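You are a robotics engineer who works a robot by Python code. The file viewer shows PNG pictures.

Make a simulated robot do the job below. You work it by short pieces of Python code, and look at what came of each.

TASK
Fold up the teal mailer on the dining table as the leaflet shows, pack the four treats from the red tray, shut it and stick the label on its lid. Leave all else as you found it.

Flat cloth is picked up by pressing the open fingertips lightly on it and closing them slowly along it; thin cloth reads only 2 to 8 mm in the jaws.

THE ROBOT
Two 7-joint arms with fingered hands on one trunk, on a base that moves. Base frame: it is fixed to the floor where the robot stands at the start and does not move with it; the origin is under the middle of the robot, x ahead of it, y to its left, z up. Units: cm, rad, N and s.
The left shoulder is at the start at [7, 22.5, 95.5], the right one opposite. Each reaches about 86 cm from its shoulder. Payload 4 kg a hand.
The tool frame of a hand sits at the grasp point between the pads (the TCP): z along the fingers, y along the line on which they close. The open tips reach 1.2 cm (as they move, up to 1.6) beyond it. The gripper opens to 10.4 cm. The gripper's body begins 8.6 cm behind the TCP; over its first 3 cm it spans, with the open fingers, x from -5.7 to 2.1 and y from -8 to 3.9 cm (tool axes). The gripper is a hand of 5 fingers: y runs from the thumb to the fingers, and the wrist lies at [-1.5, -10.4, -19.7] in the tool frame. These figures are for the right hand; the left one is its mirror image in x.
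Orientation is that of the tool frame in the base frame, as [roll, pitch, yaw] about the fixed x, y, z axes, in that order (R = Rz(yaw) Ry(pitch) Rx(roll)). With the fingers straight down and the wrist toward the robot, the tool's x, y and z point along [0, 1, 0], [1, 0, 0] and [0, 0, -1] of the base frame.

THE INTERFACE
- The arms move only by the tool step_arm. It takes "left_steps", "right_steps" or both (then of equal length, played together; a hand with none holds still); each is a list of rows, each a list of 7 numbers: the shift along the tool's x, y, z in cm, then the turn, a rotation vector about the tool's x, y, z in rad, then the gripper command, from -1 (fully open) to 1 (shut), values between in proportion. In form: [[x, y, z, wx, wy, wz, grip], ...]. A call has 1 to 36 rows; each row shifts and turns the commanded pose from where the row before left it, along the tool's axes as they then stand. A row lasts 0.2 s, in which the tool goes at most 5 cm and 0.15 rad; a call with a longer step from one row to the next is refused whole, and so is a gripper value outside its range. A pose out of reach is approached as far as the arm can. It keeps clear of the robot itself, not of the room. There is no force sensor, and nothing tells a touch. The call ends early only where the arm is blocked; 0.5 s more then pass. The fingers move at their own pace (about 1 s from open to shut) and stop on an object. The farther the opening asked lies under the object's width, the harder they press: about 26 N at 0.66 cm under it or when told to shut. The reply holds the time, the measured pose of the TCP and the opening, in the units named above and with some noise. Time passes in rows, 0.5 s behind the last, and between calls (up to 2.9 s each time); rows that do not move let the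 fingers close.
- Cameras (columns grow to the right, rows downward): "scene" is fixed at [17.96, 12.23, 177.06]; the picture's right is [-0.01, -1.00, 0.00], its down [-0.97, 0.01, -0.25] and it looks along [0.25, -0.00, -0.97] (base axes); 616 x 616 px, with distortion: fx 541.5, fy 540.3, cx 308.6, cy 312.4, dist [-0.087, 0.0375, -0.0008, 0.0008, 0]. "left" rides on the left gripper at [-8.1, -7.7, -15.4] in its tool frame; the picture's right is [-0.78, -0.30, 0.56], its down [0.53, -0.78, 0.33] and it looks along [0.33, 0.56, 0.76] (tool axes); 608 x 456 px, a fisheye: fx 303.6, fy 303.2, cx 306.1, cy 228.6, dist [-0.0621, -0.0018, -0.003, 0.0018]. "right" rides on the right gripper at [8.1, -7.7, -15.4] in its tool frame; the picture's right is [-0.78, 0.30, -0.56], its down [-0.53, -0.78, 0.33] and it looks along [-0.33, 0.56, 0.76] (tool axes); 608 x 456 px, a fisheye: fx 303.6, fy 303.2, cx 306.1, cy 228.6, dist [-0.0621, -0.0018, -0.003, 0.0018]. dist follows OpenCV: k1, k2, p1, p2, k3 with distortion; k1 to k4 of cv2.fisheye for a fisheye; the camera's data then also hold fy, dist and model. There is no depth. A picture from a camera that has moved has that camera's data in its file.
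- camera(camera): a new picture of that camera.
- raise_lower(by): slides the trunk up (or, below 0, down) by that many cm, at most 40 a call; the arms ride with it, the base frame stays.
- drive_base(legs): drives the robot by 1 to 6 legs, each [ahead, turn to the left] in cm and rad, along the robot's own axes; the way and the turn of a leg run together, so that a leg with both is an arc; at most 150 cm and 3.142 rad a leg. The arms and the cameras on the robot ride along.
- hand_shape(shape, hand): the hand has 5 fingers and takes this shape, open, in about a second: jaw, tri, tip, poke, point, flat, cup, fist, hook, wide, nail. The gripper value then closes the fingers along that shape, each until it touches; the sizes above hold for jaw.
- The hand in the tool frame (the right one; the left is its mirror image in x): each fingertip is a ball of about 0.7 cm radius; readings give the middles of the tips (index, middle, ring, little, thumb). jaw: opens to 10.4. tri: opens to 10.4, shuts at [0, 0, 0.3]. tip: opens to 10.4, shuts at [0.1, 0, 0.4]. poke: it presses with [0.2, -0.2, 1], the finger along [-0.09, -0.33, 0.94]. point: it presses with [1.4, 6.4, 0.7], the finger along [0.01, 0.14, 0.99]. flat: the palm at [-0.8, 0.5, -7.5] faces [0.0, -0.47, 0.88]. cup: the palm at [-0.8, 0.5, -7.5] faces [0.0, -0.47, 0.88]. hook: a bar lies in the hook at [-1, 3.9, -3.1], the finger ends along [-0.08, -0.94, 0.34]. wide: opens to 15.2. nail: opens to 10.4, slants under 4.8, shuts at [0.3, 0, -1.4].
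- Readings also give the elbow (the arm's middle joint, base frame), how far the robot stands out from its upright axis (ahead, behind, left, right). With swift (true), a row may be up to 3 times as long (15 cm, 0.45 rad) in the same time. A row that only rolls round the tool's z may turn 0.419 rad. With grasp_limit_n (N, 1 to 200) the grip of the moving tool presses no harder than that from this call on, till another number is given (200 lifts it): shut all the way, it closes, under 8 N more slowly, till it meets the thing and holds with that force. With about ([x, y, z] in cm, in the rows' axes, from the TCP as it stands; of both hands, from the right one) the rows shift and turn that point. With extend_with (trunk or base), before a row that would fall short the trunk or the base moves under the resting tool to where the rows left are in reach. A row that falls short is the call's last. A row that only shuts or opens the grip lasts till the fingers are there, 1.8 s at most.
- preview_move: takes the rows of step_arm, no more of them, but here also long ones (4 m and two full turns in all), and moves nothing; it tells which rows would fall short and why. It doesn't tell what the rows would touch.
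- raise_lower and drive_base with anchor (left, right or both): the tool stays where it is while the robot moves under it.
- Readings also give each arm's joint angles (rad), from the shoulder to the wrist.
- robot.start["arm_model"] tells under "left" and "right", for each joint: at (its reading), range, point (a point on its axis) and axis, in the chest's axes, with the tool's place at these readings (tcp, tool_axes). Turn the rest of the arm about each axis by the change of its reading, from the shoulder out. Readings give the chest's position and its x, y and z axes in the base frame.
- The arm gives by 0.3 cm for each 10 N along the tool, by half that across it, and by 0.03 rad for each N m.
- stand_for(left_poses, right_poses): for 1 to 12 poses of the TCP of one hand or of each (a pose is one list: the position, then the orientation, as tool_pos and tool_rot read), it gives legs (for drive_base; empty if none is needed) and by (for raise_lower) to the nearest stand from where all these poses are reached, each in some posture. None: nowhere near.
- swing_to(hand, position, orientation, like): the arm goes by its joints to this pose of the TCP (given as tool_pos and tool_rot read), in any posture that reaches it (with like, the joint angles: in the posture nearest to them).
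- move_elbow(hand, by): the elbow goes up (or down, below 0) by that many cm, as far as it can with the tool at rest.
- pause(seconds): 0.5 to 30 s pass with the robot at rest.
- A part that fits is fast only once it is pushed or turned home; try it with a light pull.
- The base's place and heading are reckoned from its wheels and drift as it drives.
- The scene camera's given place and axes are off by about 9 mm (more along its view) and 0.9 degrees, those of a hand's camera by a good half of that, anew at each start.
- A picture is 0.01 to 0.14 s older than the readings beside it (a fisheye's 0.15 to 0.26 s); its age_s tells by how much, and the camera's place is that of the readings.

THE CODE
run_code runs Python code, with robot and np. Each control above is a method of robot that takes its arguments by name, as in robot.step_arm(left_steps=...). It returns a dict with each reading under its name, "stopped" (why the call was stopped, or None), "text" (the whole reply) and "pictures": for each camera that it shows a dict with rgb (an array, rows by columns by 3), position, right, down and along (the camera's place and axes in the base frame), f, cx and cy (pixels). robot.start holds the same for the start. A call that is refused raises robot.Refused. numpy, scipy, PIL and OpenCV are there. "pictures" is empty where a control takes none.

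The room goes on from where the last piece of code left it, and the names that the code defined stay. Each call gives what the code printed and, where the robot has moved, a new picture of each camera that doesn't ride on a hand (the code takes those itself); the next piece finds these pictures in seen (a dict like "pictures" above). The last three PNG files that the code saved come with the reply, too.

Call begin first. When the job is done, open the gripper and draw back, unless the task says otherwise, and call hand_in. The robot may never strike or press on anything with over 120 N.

Request:
begin()

```text
The code runs in /workdir/runs/start0.
time_s: 0.0
left_tool_pos: [40.03, 45.42, 89.59]
left_tool_rot: [3.141, 0.001, 1.571]
left_gripper_width: 10.35
left_shape: jaw
left_fingertips: [[-0.57, 5.81, 0.28], [1.03, 5.88, 0.4], [2.74, 5.98, 0.04], [4.25, 5.74, -1.91], [-0.03, -5.9, 0.21]]
left_joint angles: [0.18, 1.23, 0.606, 2.079, 1.356, -1.815, 0.305]
left_elbow: [10.56, 54.11, 85.73]
right_tool_pos: [50.37, 6.95, 97.12]
right_tool_rot: [-3.14, 0.0, 1.57]
right_gripper_width: 10.38
right_shape: jaw
right_fingertips: [[0.64, 5.75, 0.31], [-1.1, 5.88, 0.46], [-2.78, 5.86, -0.04], [-4.25, 5.69, -1.91], [-0.06, -5.9, 0.1]]
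right_joint angles: [1.976, 0.12, -1.368, 1.567, -1.813, 1.738, -1.738]
right_elbow: [37.38, -24.61, 108.93]
trunk travel left (down, up): [-45.0, 49.0]
robot x, y, heading: [-0.11, -0.2, 0.002]
stands out: [58.0, 27.0, 61.0, 30.8]
chest position: [0.03, 0.02, 95.52]
chest axes: [[1.0, 0.0, -0.0001], [0.0, 1.0, -0.0002], [0.0001, 0.0002, 1.0]]
at 0 s; pictures: scene
```

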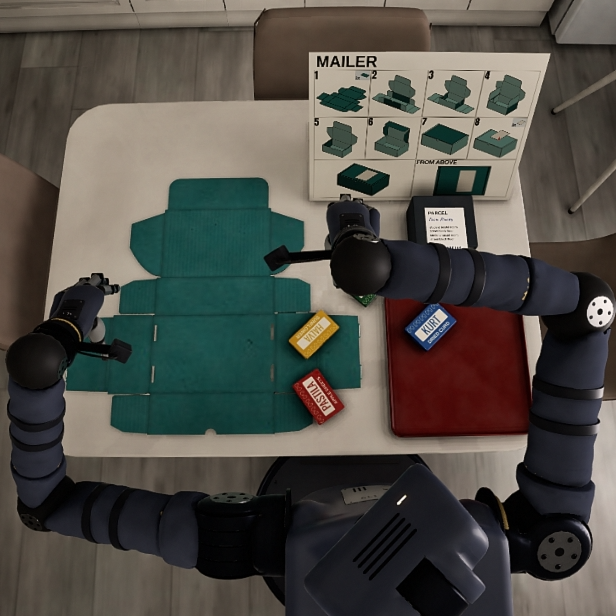

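```python
from PIL import Image
import cv2, json
print(robot.start.keys())
print({k:v for k,v in robot.start['pictures']['scene'].items() if k!='rgb'})
print(robot.start['arm_model'])
im=robot.start['pictures']['scene']['rgb']
Image.fromarray(im).crop((290,40,570,260)).resize((1400,1100),Image.LANCZOS).save('a.png')
r=robot.camera(camera='left'); Image.fromarray(r['pictures']['left']['rgb']).resize((1216,912),Image.LANCZOS).save('b.png')
print({k:v for k,v in r['pictures']['left'].items() if k!='rgb'})
r=robot.camera(camera='right'); Image.fromarray(r['pictures']['right']['rgb']).resize((1216,912),Image.LANCZOS).save('c.png')
print(r['text'])
```

```text
dict_keys(['stopped', 'text', 'time_s', 'left_tool_pos', 'left_tool_rot', 'left_gripper_width', 'left_shape', 'left_fingertips', 'left_joint angles', 'left_elbow', 'right_tool_pos', 'right_tool_rot', 'right_gripper_width', 'right_shape', 'right_fingertips', 'right_joint angles', 'right_elbow', 'trunk travel left (down, up)', 'robot x, y, heading', 'stands out', 'chest position', 'chest axes', 'pictures', 'arm_model'])
{'position': array([ 17.96,  12.23, 177.06]), 'right': array([-0.0092, -1.    ,  0.    ]), 'down': array([-0.9673,  0.0089, -0.2534]), 'along': array([ 0.2533, -0.0023, -0.9674]), 'f': 541.5, 'cx': 308.6, 'cy': 312.4, 'fy': 540.3, 'dist': array([-0.087 ,  0.0375, -0.0008,  0.0008,  0.    ]), 'model': 'radial', 'age_s': 0.048}
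{'left': {'at': [0.17942, 1.23011, 0.60615, 2.07816, 1.35577, -1.81462, 0.30526], 'range': [[-1.15192, 2.96706], [-0.40143, 2.56563], [-2.56563, 2.56563], [0.03491, 2.51327], [-2.86234, 2.86234], [-2.00713, 2.00713], [-3.00197, 3.00197]], 'point': [[6.99, 15.48, 0.01], [6.99, 22.48, 0.01], [7.58, 31.81, -3.24], [10.38, 53.97, -9.48], [17.07, 52.9, -1.96], [29.59, 46.75, 13.85], [32.9, 46.75, 9.46]], 'axis': [[0.0, -1.0, -0.0002], [0.9839, 0.0, 0.1786], [-0.0597, -0.9426, 0.3285], [0.699, -0.2744, -0.6604], [-0.5939, 0.2918, -0.7498], [-0.2401, -0.9537, -0.181], [-0.6019, -0.0001, 0.7986]], 'slides': [False, False, False, False, False, False, False], 'tcp': [40.03, 45.25, -5.88], 'tool_axes': [[0.0001, 1.0, 0.0002], [1.0, -0.0001, 0.0001], [0.0001, 0.0002, -1.0]]}, 'right': {'at': [1.97589, 0.12008, -1.36781, 1.56731, -1.81322, 1.73887, -1.73905], 'range': [[-1.15192, 2.96706], [-0.40143, 2.56563], [-2.56563, 2.56563], [0.03491, 2.51327], [-2.86234, 2.86234], [-2.00713, 2.00713], [-3.00197, 3.00197]], 'point': [[6.99, -15.52, 0.0], [6.99, -22.52, 0.0], [16.02, -23.71, 3.88], [37.15, -24.53, 13.38], [39.29, -15.13, 16.47], [39.95, 5.35, 21.39], [43.26, 5.35, 16.99]], 'axis': [[0.0, -1.0, -0.0002], [0.3942, 0.0002, -0.919], [0.9124, -0.1198, 0.3914], [-0.4083, -0.2003, 0.8906], [0.0315, 0.972, 0.233], [-0.7876, 0.1677, -0.593], [0.6015, -0.0001, -0.7989]], 'slides': [False, False, False, False, False, False, False], 'tcp': [50.39, 6.85, 1.66], 'tool_axes': [[0.0002, 1.0, 0.0001], [1.0, -0.0002, -0.0004], [-0.0004, 0.0001, -1.0]]}}
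{'position': array([ 32.28,  37.11, 105.02]), 'right': array([-0.2951, -0.7774, -0.5554]), 'down': array([-0.7771,  0.5335, -0.3337]), 'along': array([ 0.5558,  0.3331, -0.7617]), 'f': 303.6, 'cx': 306.1, 'cy': 228.6, 'fy': 303.2, 'dist': array([-0.0621, -0.0018, -0.003 ,  0.0018]), 'model': 'fisheye', 'age_s': 0.165}
taken
at 0 s; pictures: a.png, b.png, c.png
```

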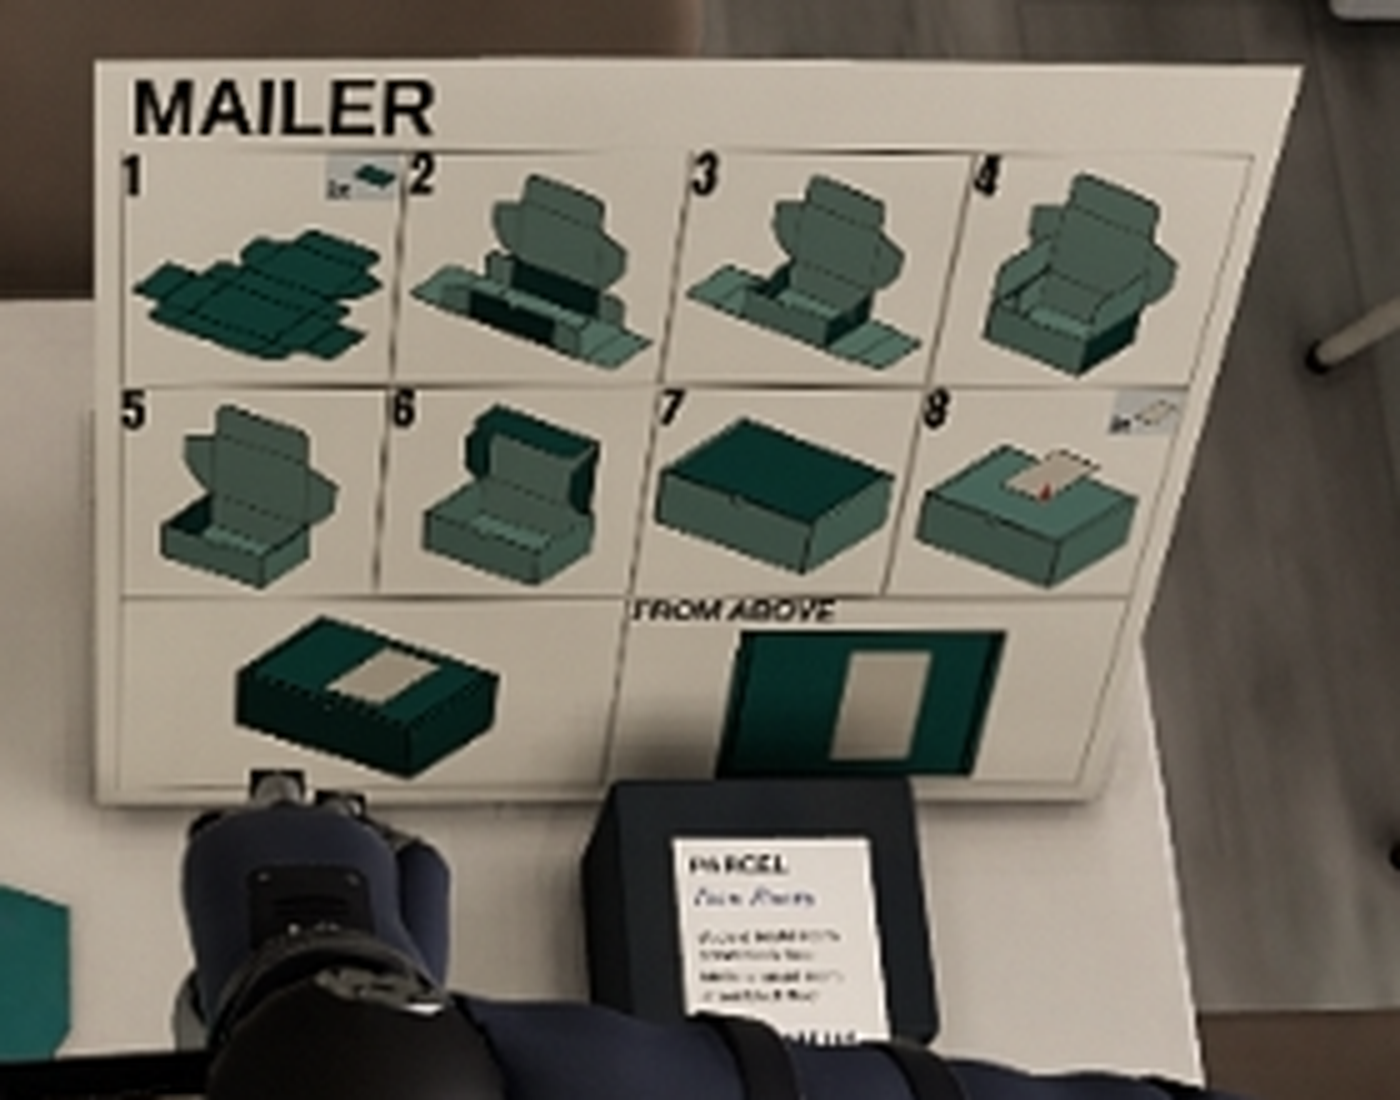

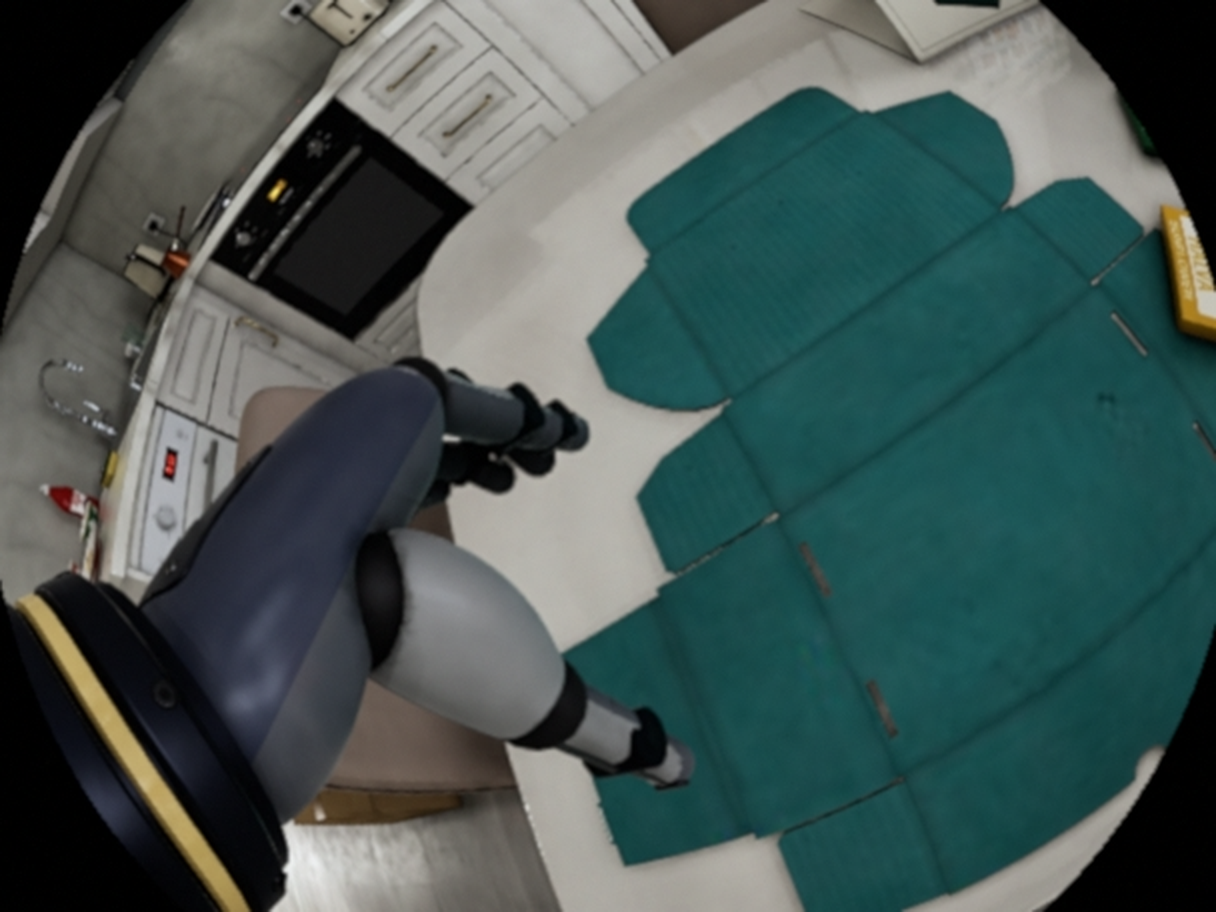

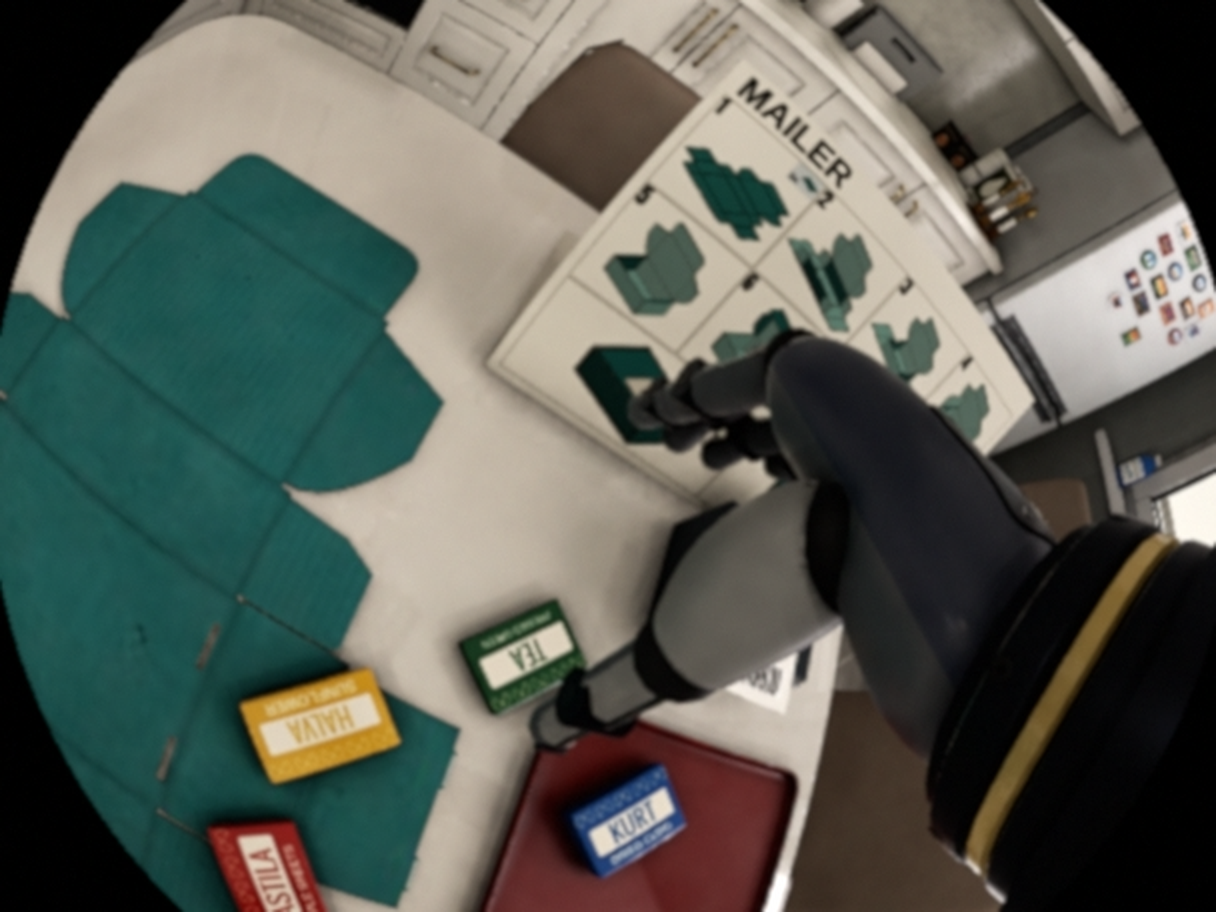

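```python
from scipy.spatial.transform import Rotation as Rot, Slerp
from PIL import ImageDraw
np.set_printoptions(precision=2,suppress=True,linewidth=160)
def ray(p,u,v):
    K=np.array([[p['f'],0,p['cx']],[0,p['fy'],p['cy']],[0,0,1.]])
    pt=np.array([[[u,v]]],float)
    if p['model']=='fisheye':
        xd=(u-p['cx'])/p['f']; yd=(v-p['cy'])/p['fy']; rd=np.hypot(xd,yd); k=p['dist']; th=rd
        for _ in range(30): th=rd/(1+k[0]*th**2+k[1]*th**4+k[2]*th**6+k[3]*th**8)
        s=np.sin(th)/max(rd,1e-9); c=np.array([xd*s,yd*s,np.cos(th)])
    else:
        n=cv2.undistortPoints(pt,K,np.array(p['dist']))[0,0]; c=np.array([n[0],n[1],1])
    d=c[0]*np.array(p['right'])+c[1]*np.array(p['down'])+c[2]*np.array(p['along'])
    return np.array(p['position'],float),d/np.linalg.norm(d)
def proj(p,P):
    P=np.atleast_2d(np.array(P,float))-p['position']
    c=np.stack([P@p['right'],P@p['down'],P@p['along']],1); k=p['dist']
    if p['model']=='fisheye':
        r=np.hypot(c[:,0],c[:,1]); th=np.arctan2(r,c[:,2]); td=th*(1+k[0]*th**2+k[1]*th**4+k[2]*th**6+k[3]*th**8)
        x=c[:,0]/np.maximum(r,1e-9)*td; y=c[:,1]/np.maximum(r,1e-9)*td
    else:
        a=c[:,0]/c[:,2]; b=c[:,1]/c[:,2]; r2=a*a+b*b; f=1+k[0]*r2+k[1]*r2**2+k[4]*r2**3
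        x=a*f+2*k[2]*a*b+k[3]*(r2+2*a*a); y=b*f+k[2]*(r2+2*b*b)+2*k[3]*a*b
    return np.stack([p['f']*x+p['cx'],p['fy']*y+p['cy']],1)
def onz(p,u,v,z):
    o,d=ray(p,u,v); return o+d*(z-o[2])/d[2]
def tri(*obs):
    A=np.zeros((3,3));b=np.zeros(3);L=[]
    for p,u,v in obs:
        o,d=ray(p,u,v); M=np.eye(3)-np.outer(d,d); A+=M; b+=M@o; L.append((o,M))
    X=np.linalg.solve(A,b); return X,[round(float(np.linalg.norm(M@(X-o))),2) for o,M in L]
def cam(n): return robot.camera(camera=n)['pictures'][n]
def ortho(p,z,x0,x1,y0,y1,s=15,grid=5,name=None):
    # top view: up=+x, left=+y
    xs=x1-(np.arange(int((x1-x0)*s))+.5)/s; ys=y1-(np.arange(int((y1-y0)*s))+.5)/s
    X,Y=np.meshgrid(xs,ys,indexing='ij'); uv=proj(p,np.stack([X.ravel(),Y.ravel(),np.full(X.size,z)],1)).astype(np.float32)
    im=cv2.remap(p['rgb'],uv[:,0].reshape(X.shape),uv[:,1].reshape(X.shape),cv2.INTER_CUBIC)
    im=(255*(im/255.)**0.7).astype(np.uint8)
    I=Image.fromarray(im); D=ImageDraw.Draw(I)
    if grid:
        for x in np.arange(np.ceil(x0/grid)*grid,x1,grid):
            D.text((2,(x1-x)*s-5),'%g'%x,fill=(255,0,0))
            for y in np.arange(np.ceil(y0/grid)*grid,y1,grid):
                u=(y1-y)*s; v=(x1-x)*s; D.line([u-3,v,u+3,v],fill=(255,0,0)); D.line([u,v-3,u,v+3],fill=(255,0,0))
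        for y in np.arange(np.ceil(y0/grid)*grid,y1,grid): D.text(((y1-y)*s-5,2),'%g'%y,fill=(255,0,0))
    if name: I.save(name)
    return I
S0=robot.start['pictures']['scene']; L0=cam('left'); R0=cam('right')
# lid/back wall notch right, base back-right corner, slots
print(tri((S0,275,313),(R0,121,299.5),(L0,548,141)))
print(tri((S0,269,209),(R0,193,163),(L0,433,55)))
print(tri((S0,155,315),(L0,386,259),(R0,2,197)))
print(tri((S0,150,394),(L0,450,390)))
print(tri((S0,358,317),(R0,229,365)))
Image.fromarray(S0['rgb']).crop((40,150,400,460)).resize((1440,1240),Image.LANCZOS).save('a.png')
```

```text
(array([45.39, 18.03, 74.41]), [0.81, 0.78, 0.25])
(array([67.4 , 19.71, 75.28]), [0.7, 0.72, 0.29])
(array([45.45, 42.96, 73.12]), [0.58, 0.16, 0.43])
(array([28.91, 42.13, 75.23]), [0.05, 0.05])
(array([44.81,  1.73, 73.36]), [0.86, 0.86])
at 0 s; pictures: a.png
```

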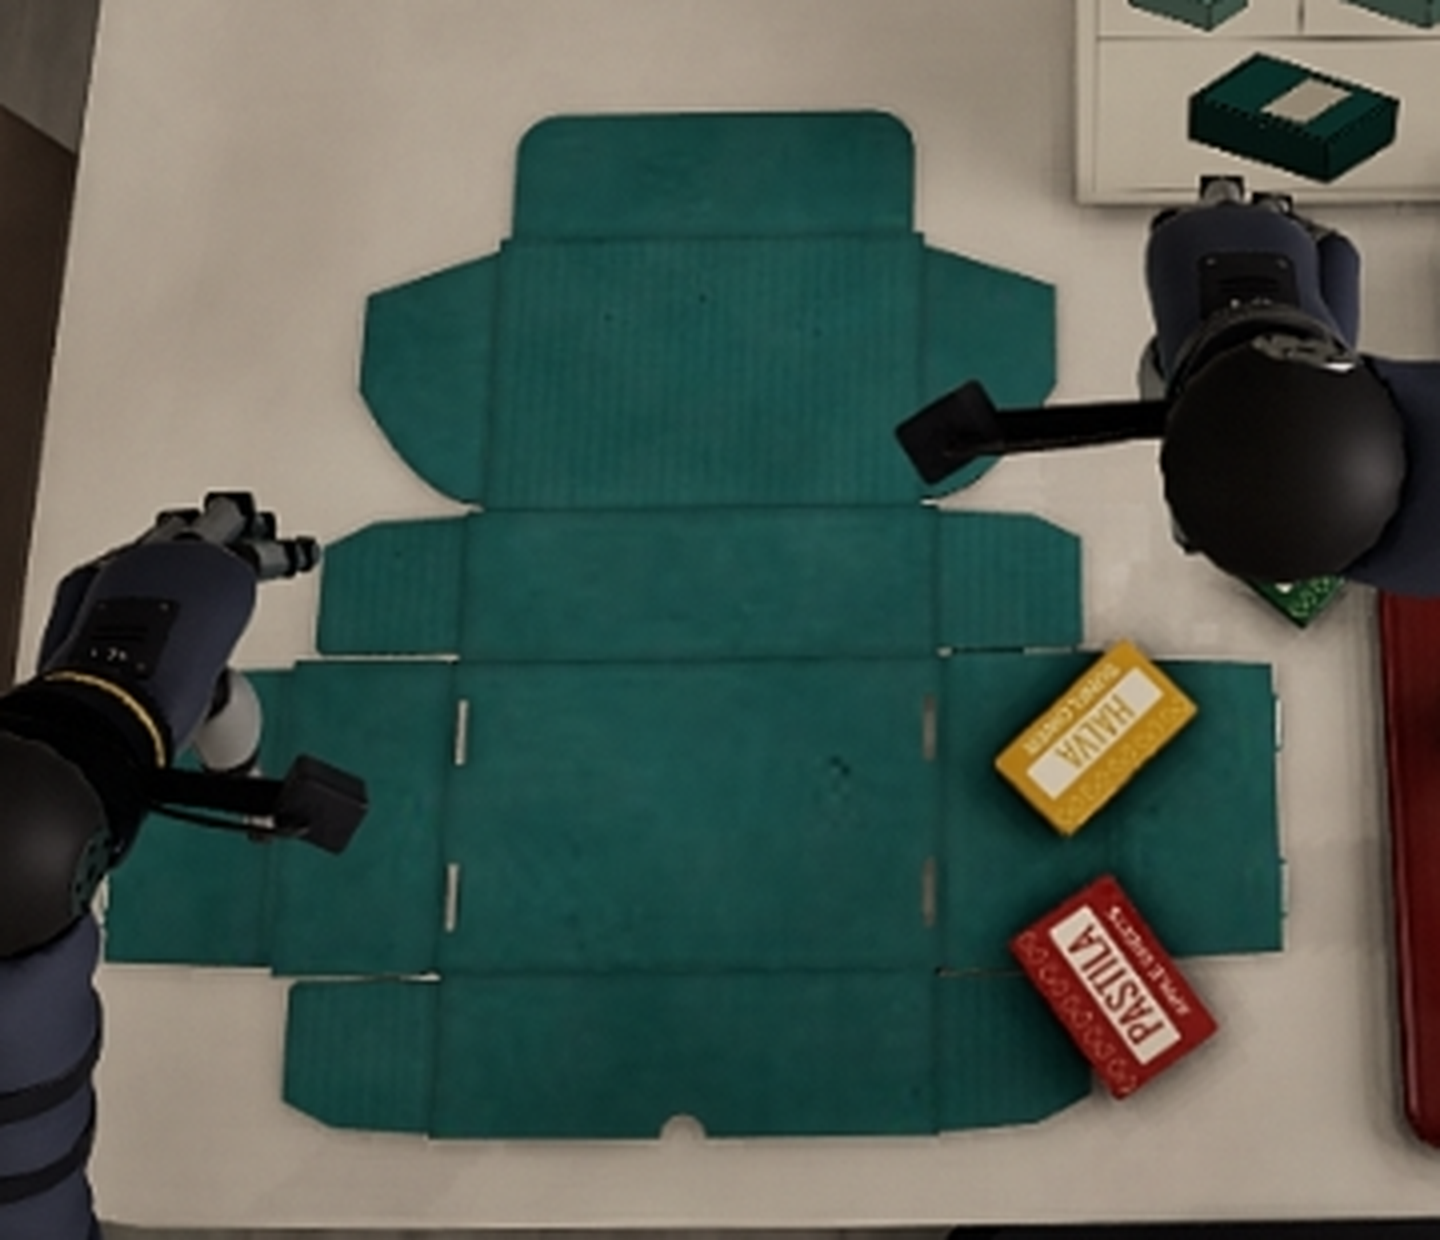

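```python
ST=dict(robot.start)
def Rof(rpy): return Rot.from_euler('xyz',rpy).as_matrix()
def rpy(R): return Rot.from_matrix(R).as_euler('xyz')
def Rx(d): return Rot.from_euler('x',d,degrees=True).as_matrix()
def Ry(d): return Rot.from_euler('y',d,degrees=True).as_matrix()
def Rz(d): return Rot.from_euler('z',d,degrees=True).as_matrix()
RD=np.array([[0,1,0],[1,0,0],[0,0,-1.]])
CMD={h:[np.array(ST[h+'_tool_pos'],float),Rof(ST[h+'_tool_rot'])] for h in('left','right')}
GR={'left':-1.,'right':-1.}
def upd(r):
    for k,v in r.items():
        if k!='pictures': ST[k]=v
    return r
def meas(h): return np.array(ST[h+'_tool_pos'],float),Rof(ST[h+'_tool_rot'])
def sync(h=None):
    for k in ([h] if h else ['left','right']): CMD[k]=list(meas(k))
def rows_for(h,poses,start=None):
    p,R=start if start is not None else CMD[h]; rows=[]
    for q,Q,g in poses:
        rows.append([float(x) for x in list(R.T@(q-p))+list(Rot.from_matrix(R.T@Q).as_rotvec())]+[float(np.clip(g,-1,1))]); p,R=q,Q
    return rows
def interp(p,R,q,Q,g0,g,step=4.,rs=0.13,n=None):
    rv=Rot.from_matrix(R.T@Q).as_rotvec()
    if n is None: n=max(1,int(np.ceil(np.linalg.norm(q-p)/step)),int(np.ceil(np.linalg.norm(rv)/rs)))
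    return [(p+(q-p)*i/n,R@Rot.from_rotvec(rv*i/n).as_matrix(),g) for i in range(1,n+1)]
def path(h,wps,step=4.,rs=0.13):
    p,R=CMD[h]; g=GR[h]; out=[]
    for w in wps:
        q=p if w[0] is None else np.array(w[0],float); Q=R if len(w)<2 or w[1] is None else w[1]
        g2=g if len(w)<3 or w[2] is None else w[2]
        out+=interp(p,R,q,Q,g,g2,step,rs); p,R,g=q,Q,g2
    return out
def report(h):
    p,R=meas(h); e=p-CMD[h][0]; er=Rot.from_matrix(R@CMD[h][1].T).as_rotvec()
    print(h,'pos',p,'err',e,'rerr',np.round(er,3).tolist(),'w',ST[h+'_gripper_width'],'q',np.array(ST[h+'_joint angles']),'elb',np.array(ST[h+'_elbow']))
def play(left=None,right=None,quiet=False,**kw):
    P={k:list(v) for k,v in(('left',left),('right',right)) if v}
    n=max(len(v) for v in P.values())
    for v in P.values(): v+= [v[-1]]*(n-len(v))
    for i in range(0,n,36):
        a={h+'_steps':rows_for(h,v[i:i+36]) for h,v in P.items()}
        r=upd(robot.step_arm(**a,**kw))
        for h,v in P.items():
            q,Q,g=v[i:i+36][-1]; CMD[h]=[q.copy(),Q.copy()]; GR[h]=g
        if r['stopped']:
            print('STOPPED',r['stopped']); 
            for h in P: report(h); sync(h)
            return False
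    if not quiet:
        for h in P: report(h)
    return True
def go(h,*wps,step=4.,rs=0.13,**kw): return play(**{h:path(h,wps,step,rs)},**kw)
def prev(h,*wps,step=4.,rs=0.13):
    ps=path(h,wps,step,rs)
    if len(ps)>36: ps=[ps[i] for i in np.linspace(0,len(ps)-1,36).astype(int)]
    r=robot.preview_move(**{h+'_steps':rows_for(h,ps)}); print(r['text'][:900]); return r
def save(p,name,box=None,s=2,g=0.75):
    I=Image.fromarray((255*(p['rgb']/255.)**g).astype(np.uint8))
    if box: I=I.crop(box)
    I.resize((int(I.width*s),int(I.height*s)),Image.LANCZOS).save(name)
def pin(p,out,look,up=(0,0,1),fov=60,n=1100):
    # pinhole re-projection toward a point
    a=np.array(look,float)-p['position']; a/=np.linalg.norm(a); r=np.cross(a,up); r/=np.linalg.norm(r); d=np.cross(a,r)
    f=n/2/np.tan(np.radians(fov/2)); U,V=np.meshgrid(np.arange(n)-n/2+.5,np.arange(n)-n/2+.5)
    P=p['position']+(a*f+U[...,None]*r+V[...,None]*d).reshape(-1,3)
    uv=proj(p,P).astype(np.float32)
    im=cv2.remap(p['rgb'],uv[:,0].reshape(n,n),uv[:,1].reshape(n,n),cv2.INTER_CUBIC)
    im=(255*(im/255.)**0.75).astype(np.uint8)
    Image.fromarray(im).save(out)
    return dict(rgb=im,position=p['position'],right=r,down=d,along=a,f=f,fy=f,cx=n/2-.5,cy=n/2-.5,dist=np.zeros(5),model='radial')
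print(tri((S0,309,52),(R0,371,30)),tri((S0,309,200),(R0,244,181)),tri((S0,550,54),(R0,516,201)))
prev('right',([55,-15,105],Rz(-25)@Ry(-15)@RD))
```

```text
(array([ 82.94,  11.66, 101.8 ]), [0.07, 0.07]) (array([64.9 , 11.83, 82.85]), [0.11, 0.11]) (array([ 83.86, -29.3 , 101.37]), [0.72, 0.72])
every row is in reach
right fingertips at the last pose, as now bent (base frame): [[60.4, -16.9, 106.2], [59.8, -18.5, 106.2], [59.0, -20.0, 106.6], [57.8, -21.1, 108.3], [49.9, -12.7, 103.3]]
at 0 s; pictures: scene
```

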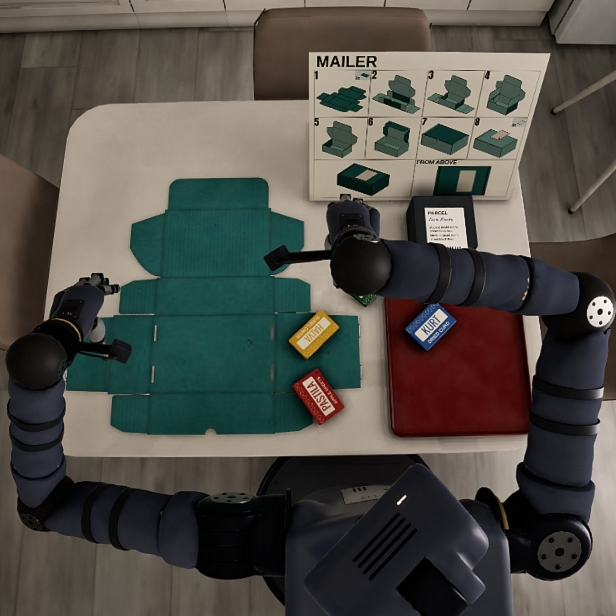

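```python
print(onz(S0,309,200,75),onz(S0,510,200,75))
w=([60,-17,104],Rz(-50)@Ry(-20)@RD)
r=prev('right',w)
if 'every row' in r['text']:
    go('right',w)
    R1=cam('right'); save(R1,'a.png'); pin(R1,'b.png',[78,-9,90],fov=80,n=1300)
```

```text
[68.76 11.69 75.  ] [ 68.63 -30.34  75.  ]
every row is in reach
right fingertips at the last pose, as now bent (base frame): [[64.1, -20.9, 105.7], [62.8, -22.1, 105.7], [61.4, -23.1, 106.0], [59.8, -23.4, 107.8], [56.5, -12.9, 101.8]]
right pos [ 60.06 -16.92 103.85] err [ 0.06  0.08 -0.15] rerr [0.005, 0.002, 0.001] w 10.37 q [ 2.38  0.29 -2.01  1.45 -1.76  1.78 -1.4 ] elb [ 29.92 -30.16 118.18]
at 2 s; pictures: scene, a.png, b.png
```

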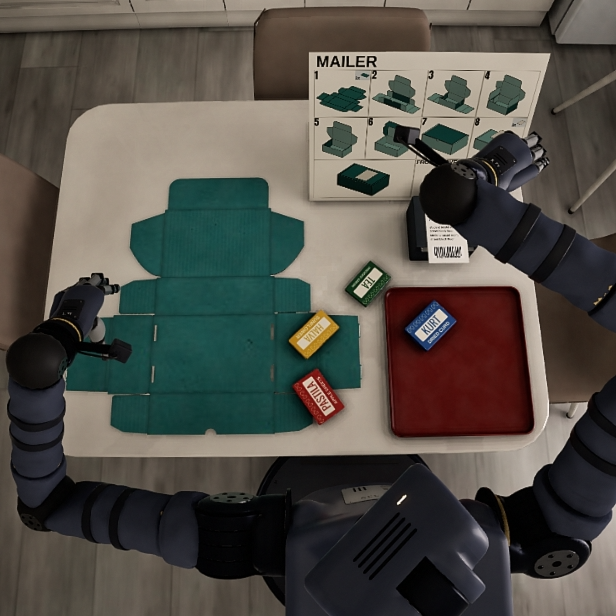

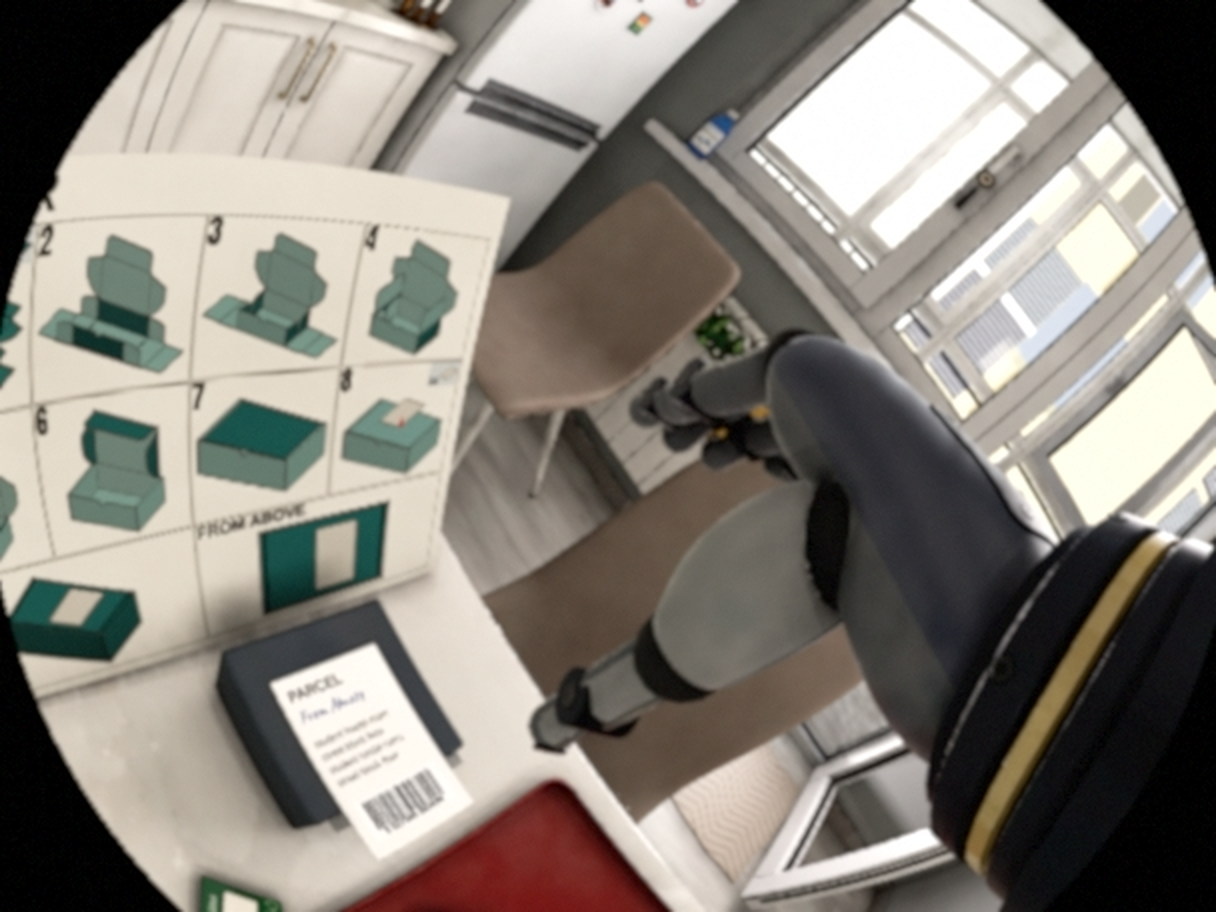

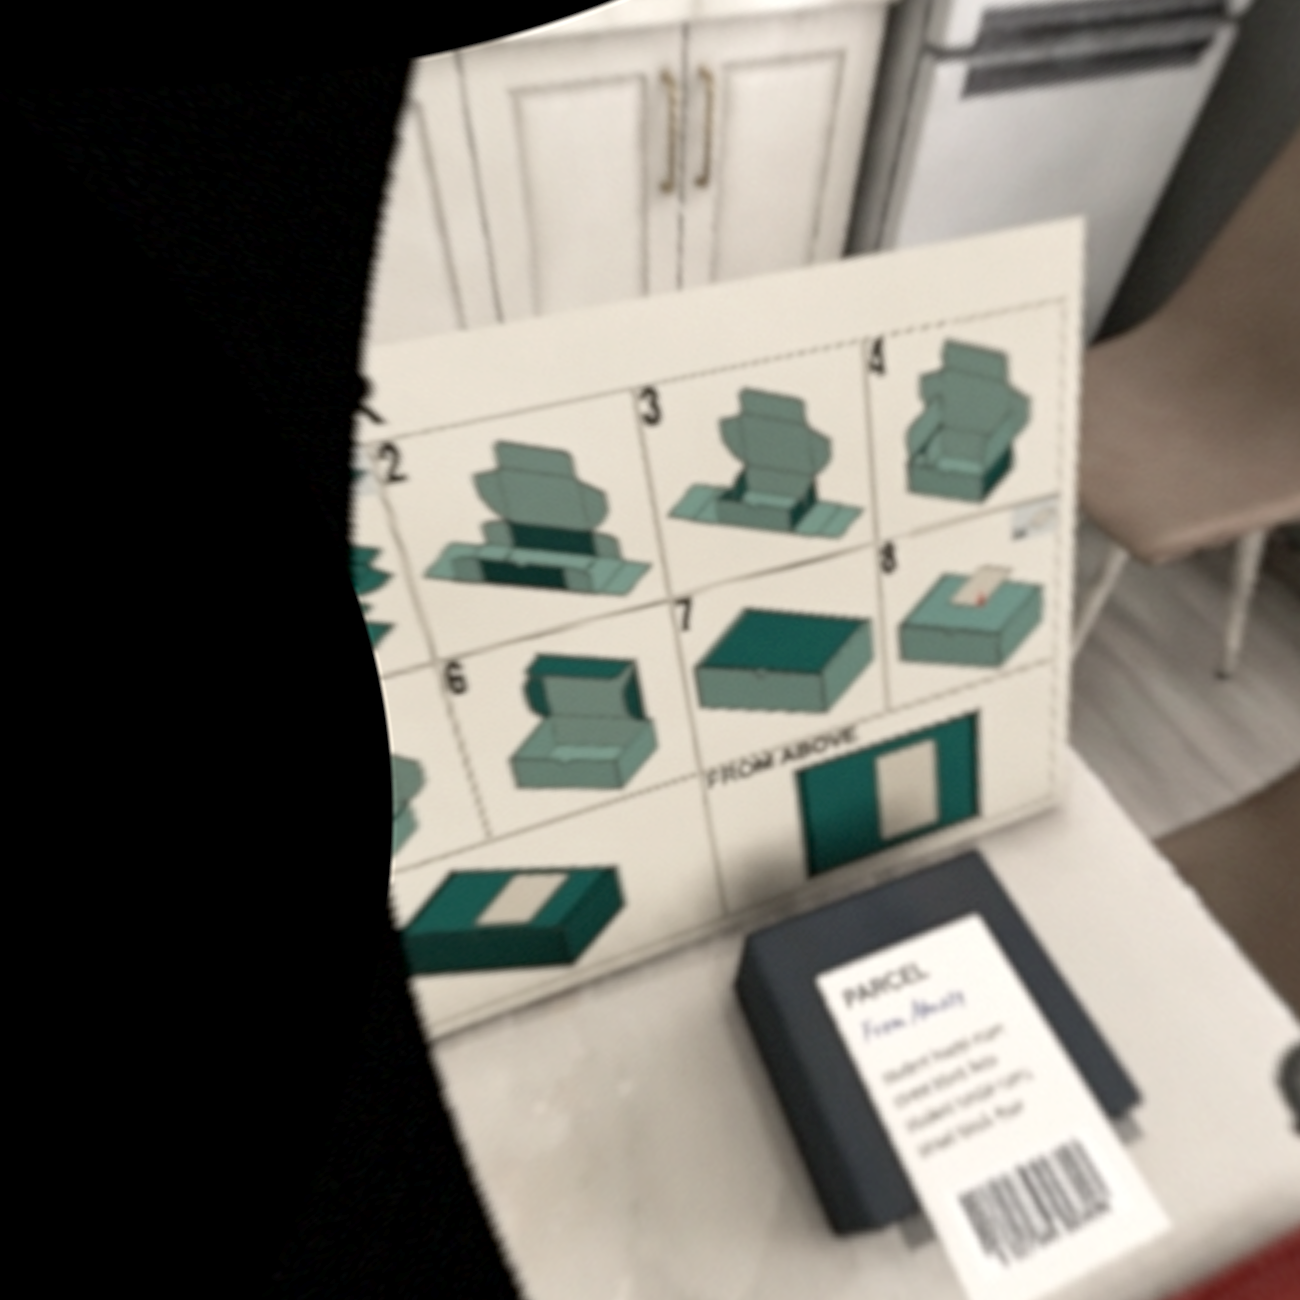

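```python
go('left',([40,58,104],Rz(0)@RD))
go('right',([45,-25,104],Rz(0)@RD))
S1=cam('scene'); ortho(S1,75,12,90,-38,64,s=15,name='a.png')
L1=cam('left'); R2=cam('right'); save(L1,'b.png'); save(R2,'c.png')
```

```text
left pos [ 40.16  57.82 103.8 ] err [ 0.16 -0.18 -0.2 ] rerr [-0.002, 0.002, -0.002] w 10.35 q [ 0.16  1.73  0.58  1.4   1.7  -1.68 -0.08] elb [  7.8   54.77 102.23]
right pos [ 45.08 -25.   104.09] err [0.08 0.   0.09] rerr [0.005, -0.003, 0.003] w 10.37 q [ 2.54  1.02 -1.79  1.94 -1.39  1.57 -2.24] elb [ 18.05 -49.68 110.83]
at 6 s; pictures: scene, a.png, b.png, c.png
```

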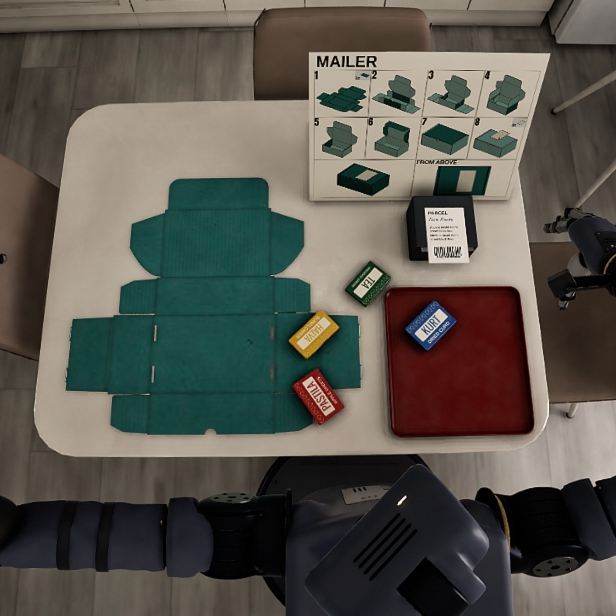

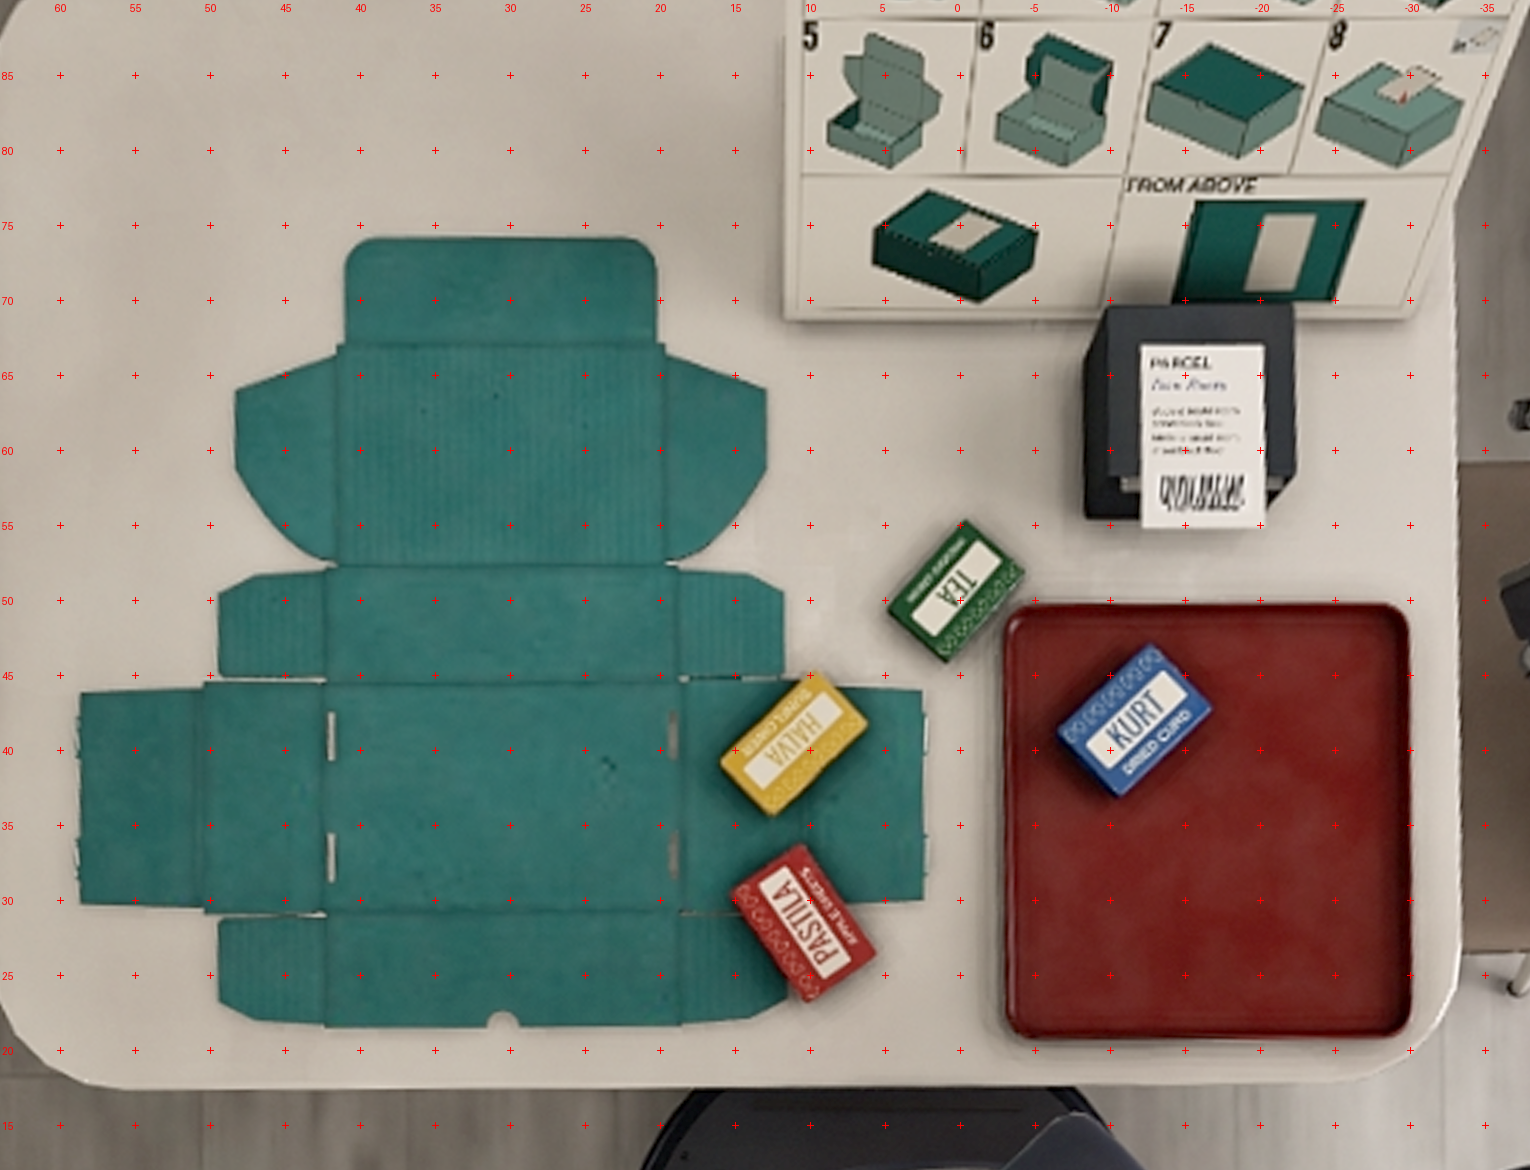

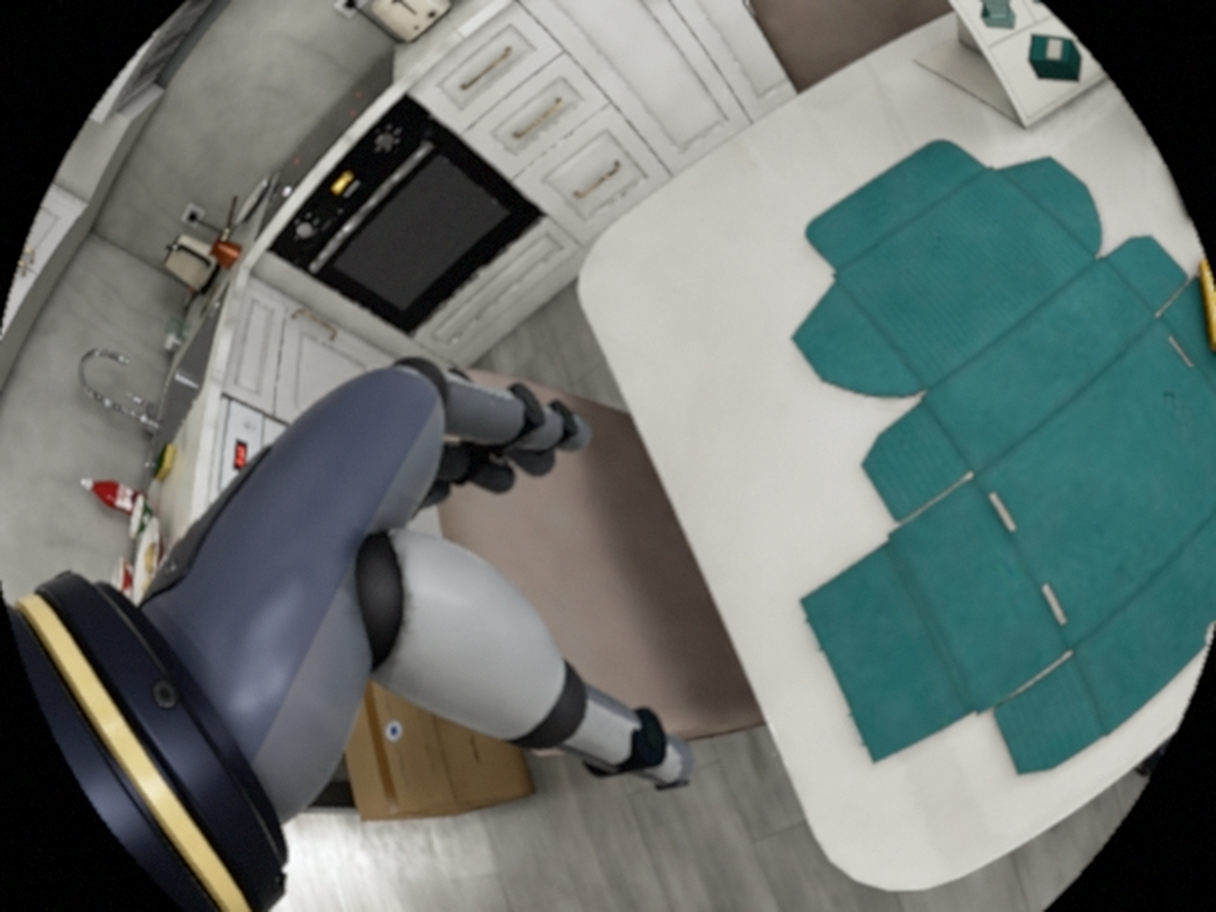

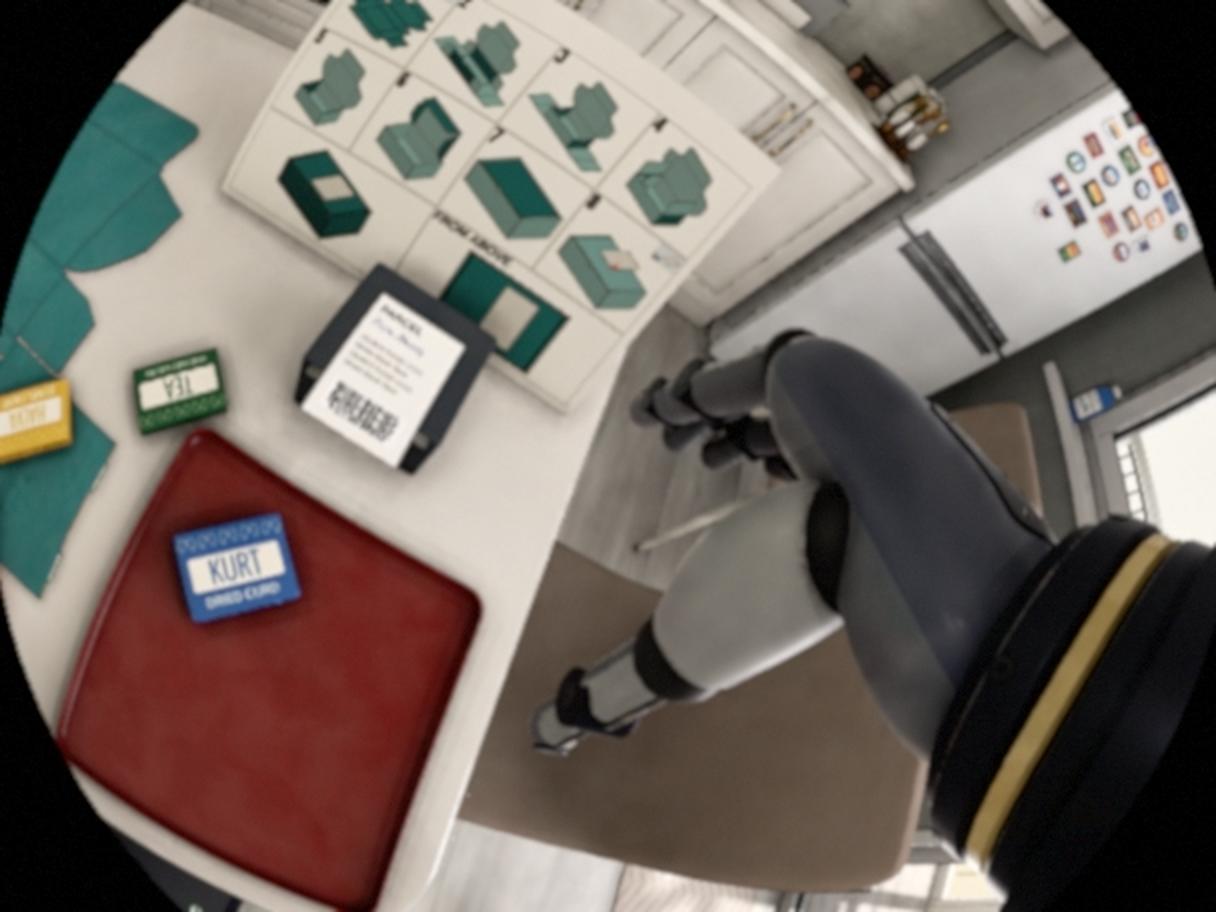

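```python
r=upd(robot.raise_lower(by=18)); sync(); print(r['text'][:1500])
VIEWS=[]
def snap(h):
    p=cam(h); p['hand']=h; p['tp'],p['tR']=meas(h); return p
go('left',([45,47,100],RD)); go('right',([42,5,100],RD))
VIEWS+= [snap('left'),snap('right')]
save(VIEWS[-2],'a.png'); save(VIEWS[-1],'b.png')
```

```text
time_s: 8.4
left_tool_pos: [40.09, 57.94, 121.58]
left_tool_rot: [3.141, 0.001, 1.571]
left_gripper_width: 10.35
left_shape: jaw
left_fingertips: [[-0.57, 5.81, 0.28], [1.03, 5.88, 0.4], [2.74, 5.98, 0.04], [4.25, 5.74, -1.91], [-0.03, -5.9, 0.21]]
left_joint angles: [0.168, 1.737, 0.574, 1.396, 1.702, -1.684, -0.084]
left_elbow: [7.63, 54.84, 120.44]
right_tool_pos: [45.17, -24.93, 121.99]
right_tool_rot: [3.139, -0.005, 1.57]
right_gripper_width: 10.37
right_shape: jaw
right_fingertips: [[0.64, 5.75, 0.31], [-1.1, 5.88, 0.46], [-2.78, 5.86, -0.04], [-4.25, 5.69, -1.91], [-0.06, -5.9, 0.1]]
right_joint angles: [2.538, 1.018, -1.782, 1.932, -1.391, 1.569, -2.241]
right_elbow: [17.97, -49.38, 128.52]
trunk travel left (down, up): [-63.0, 31.0]
robot x, y, heading: [-0.11, -0.2, 0.002]
stands out: [52.7, 27.0, 64.2, 56.7]
chest position: [0.01, 0.08, 113.41]
chest axes: [[1.0, 0.0, -0.0004], [0.0, 1.0, -0.0001], [0.0004, 0.0001, 1.0]]
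left pos [ 44.99  46.81 100.1 ] err [-0.01 -0.19  0.1 ] rerr [-0.001, -0.001, 0.0] w 10.37 q [ 0.05  1.19  0.47  1.99  1.22 -1.55  0.23] elb [  9.45  53.46 102.08]
right pos [41.61  4.82 99.74] err [-0.39 -0.18 -0.26] rerr [0.001, -0.001, -0.004] w 10.37 q [ 2.18  0.13 -1.88  2.07 -1.75  1.32 -1.17] elb [ 34.39 -24.8  131.99]
at 13 s; pictures: scene, a.png, b.png
```

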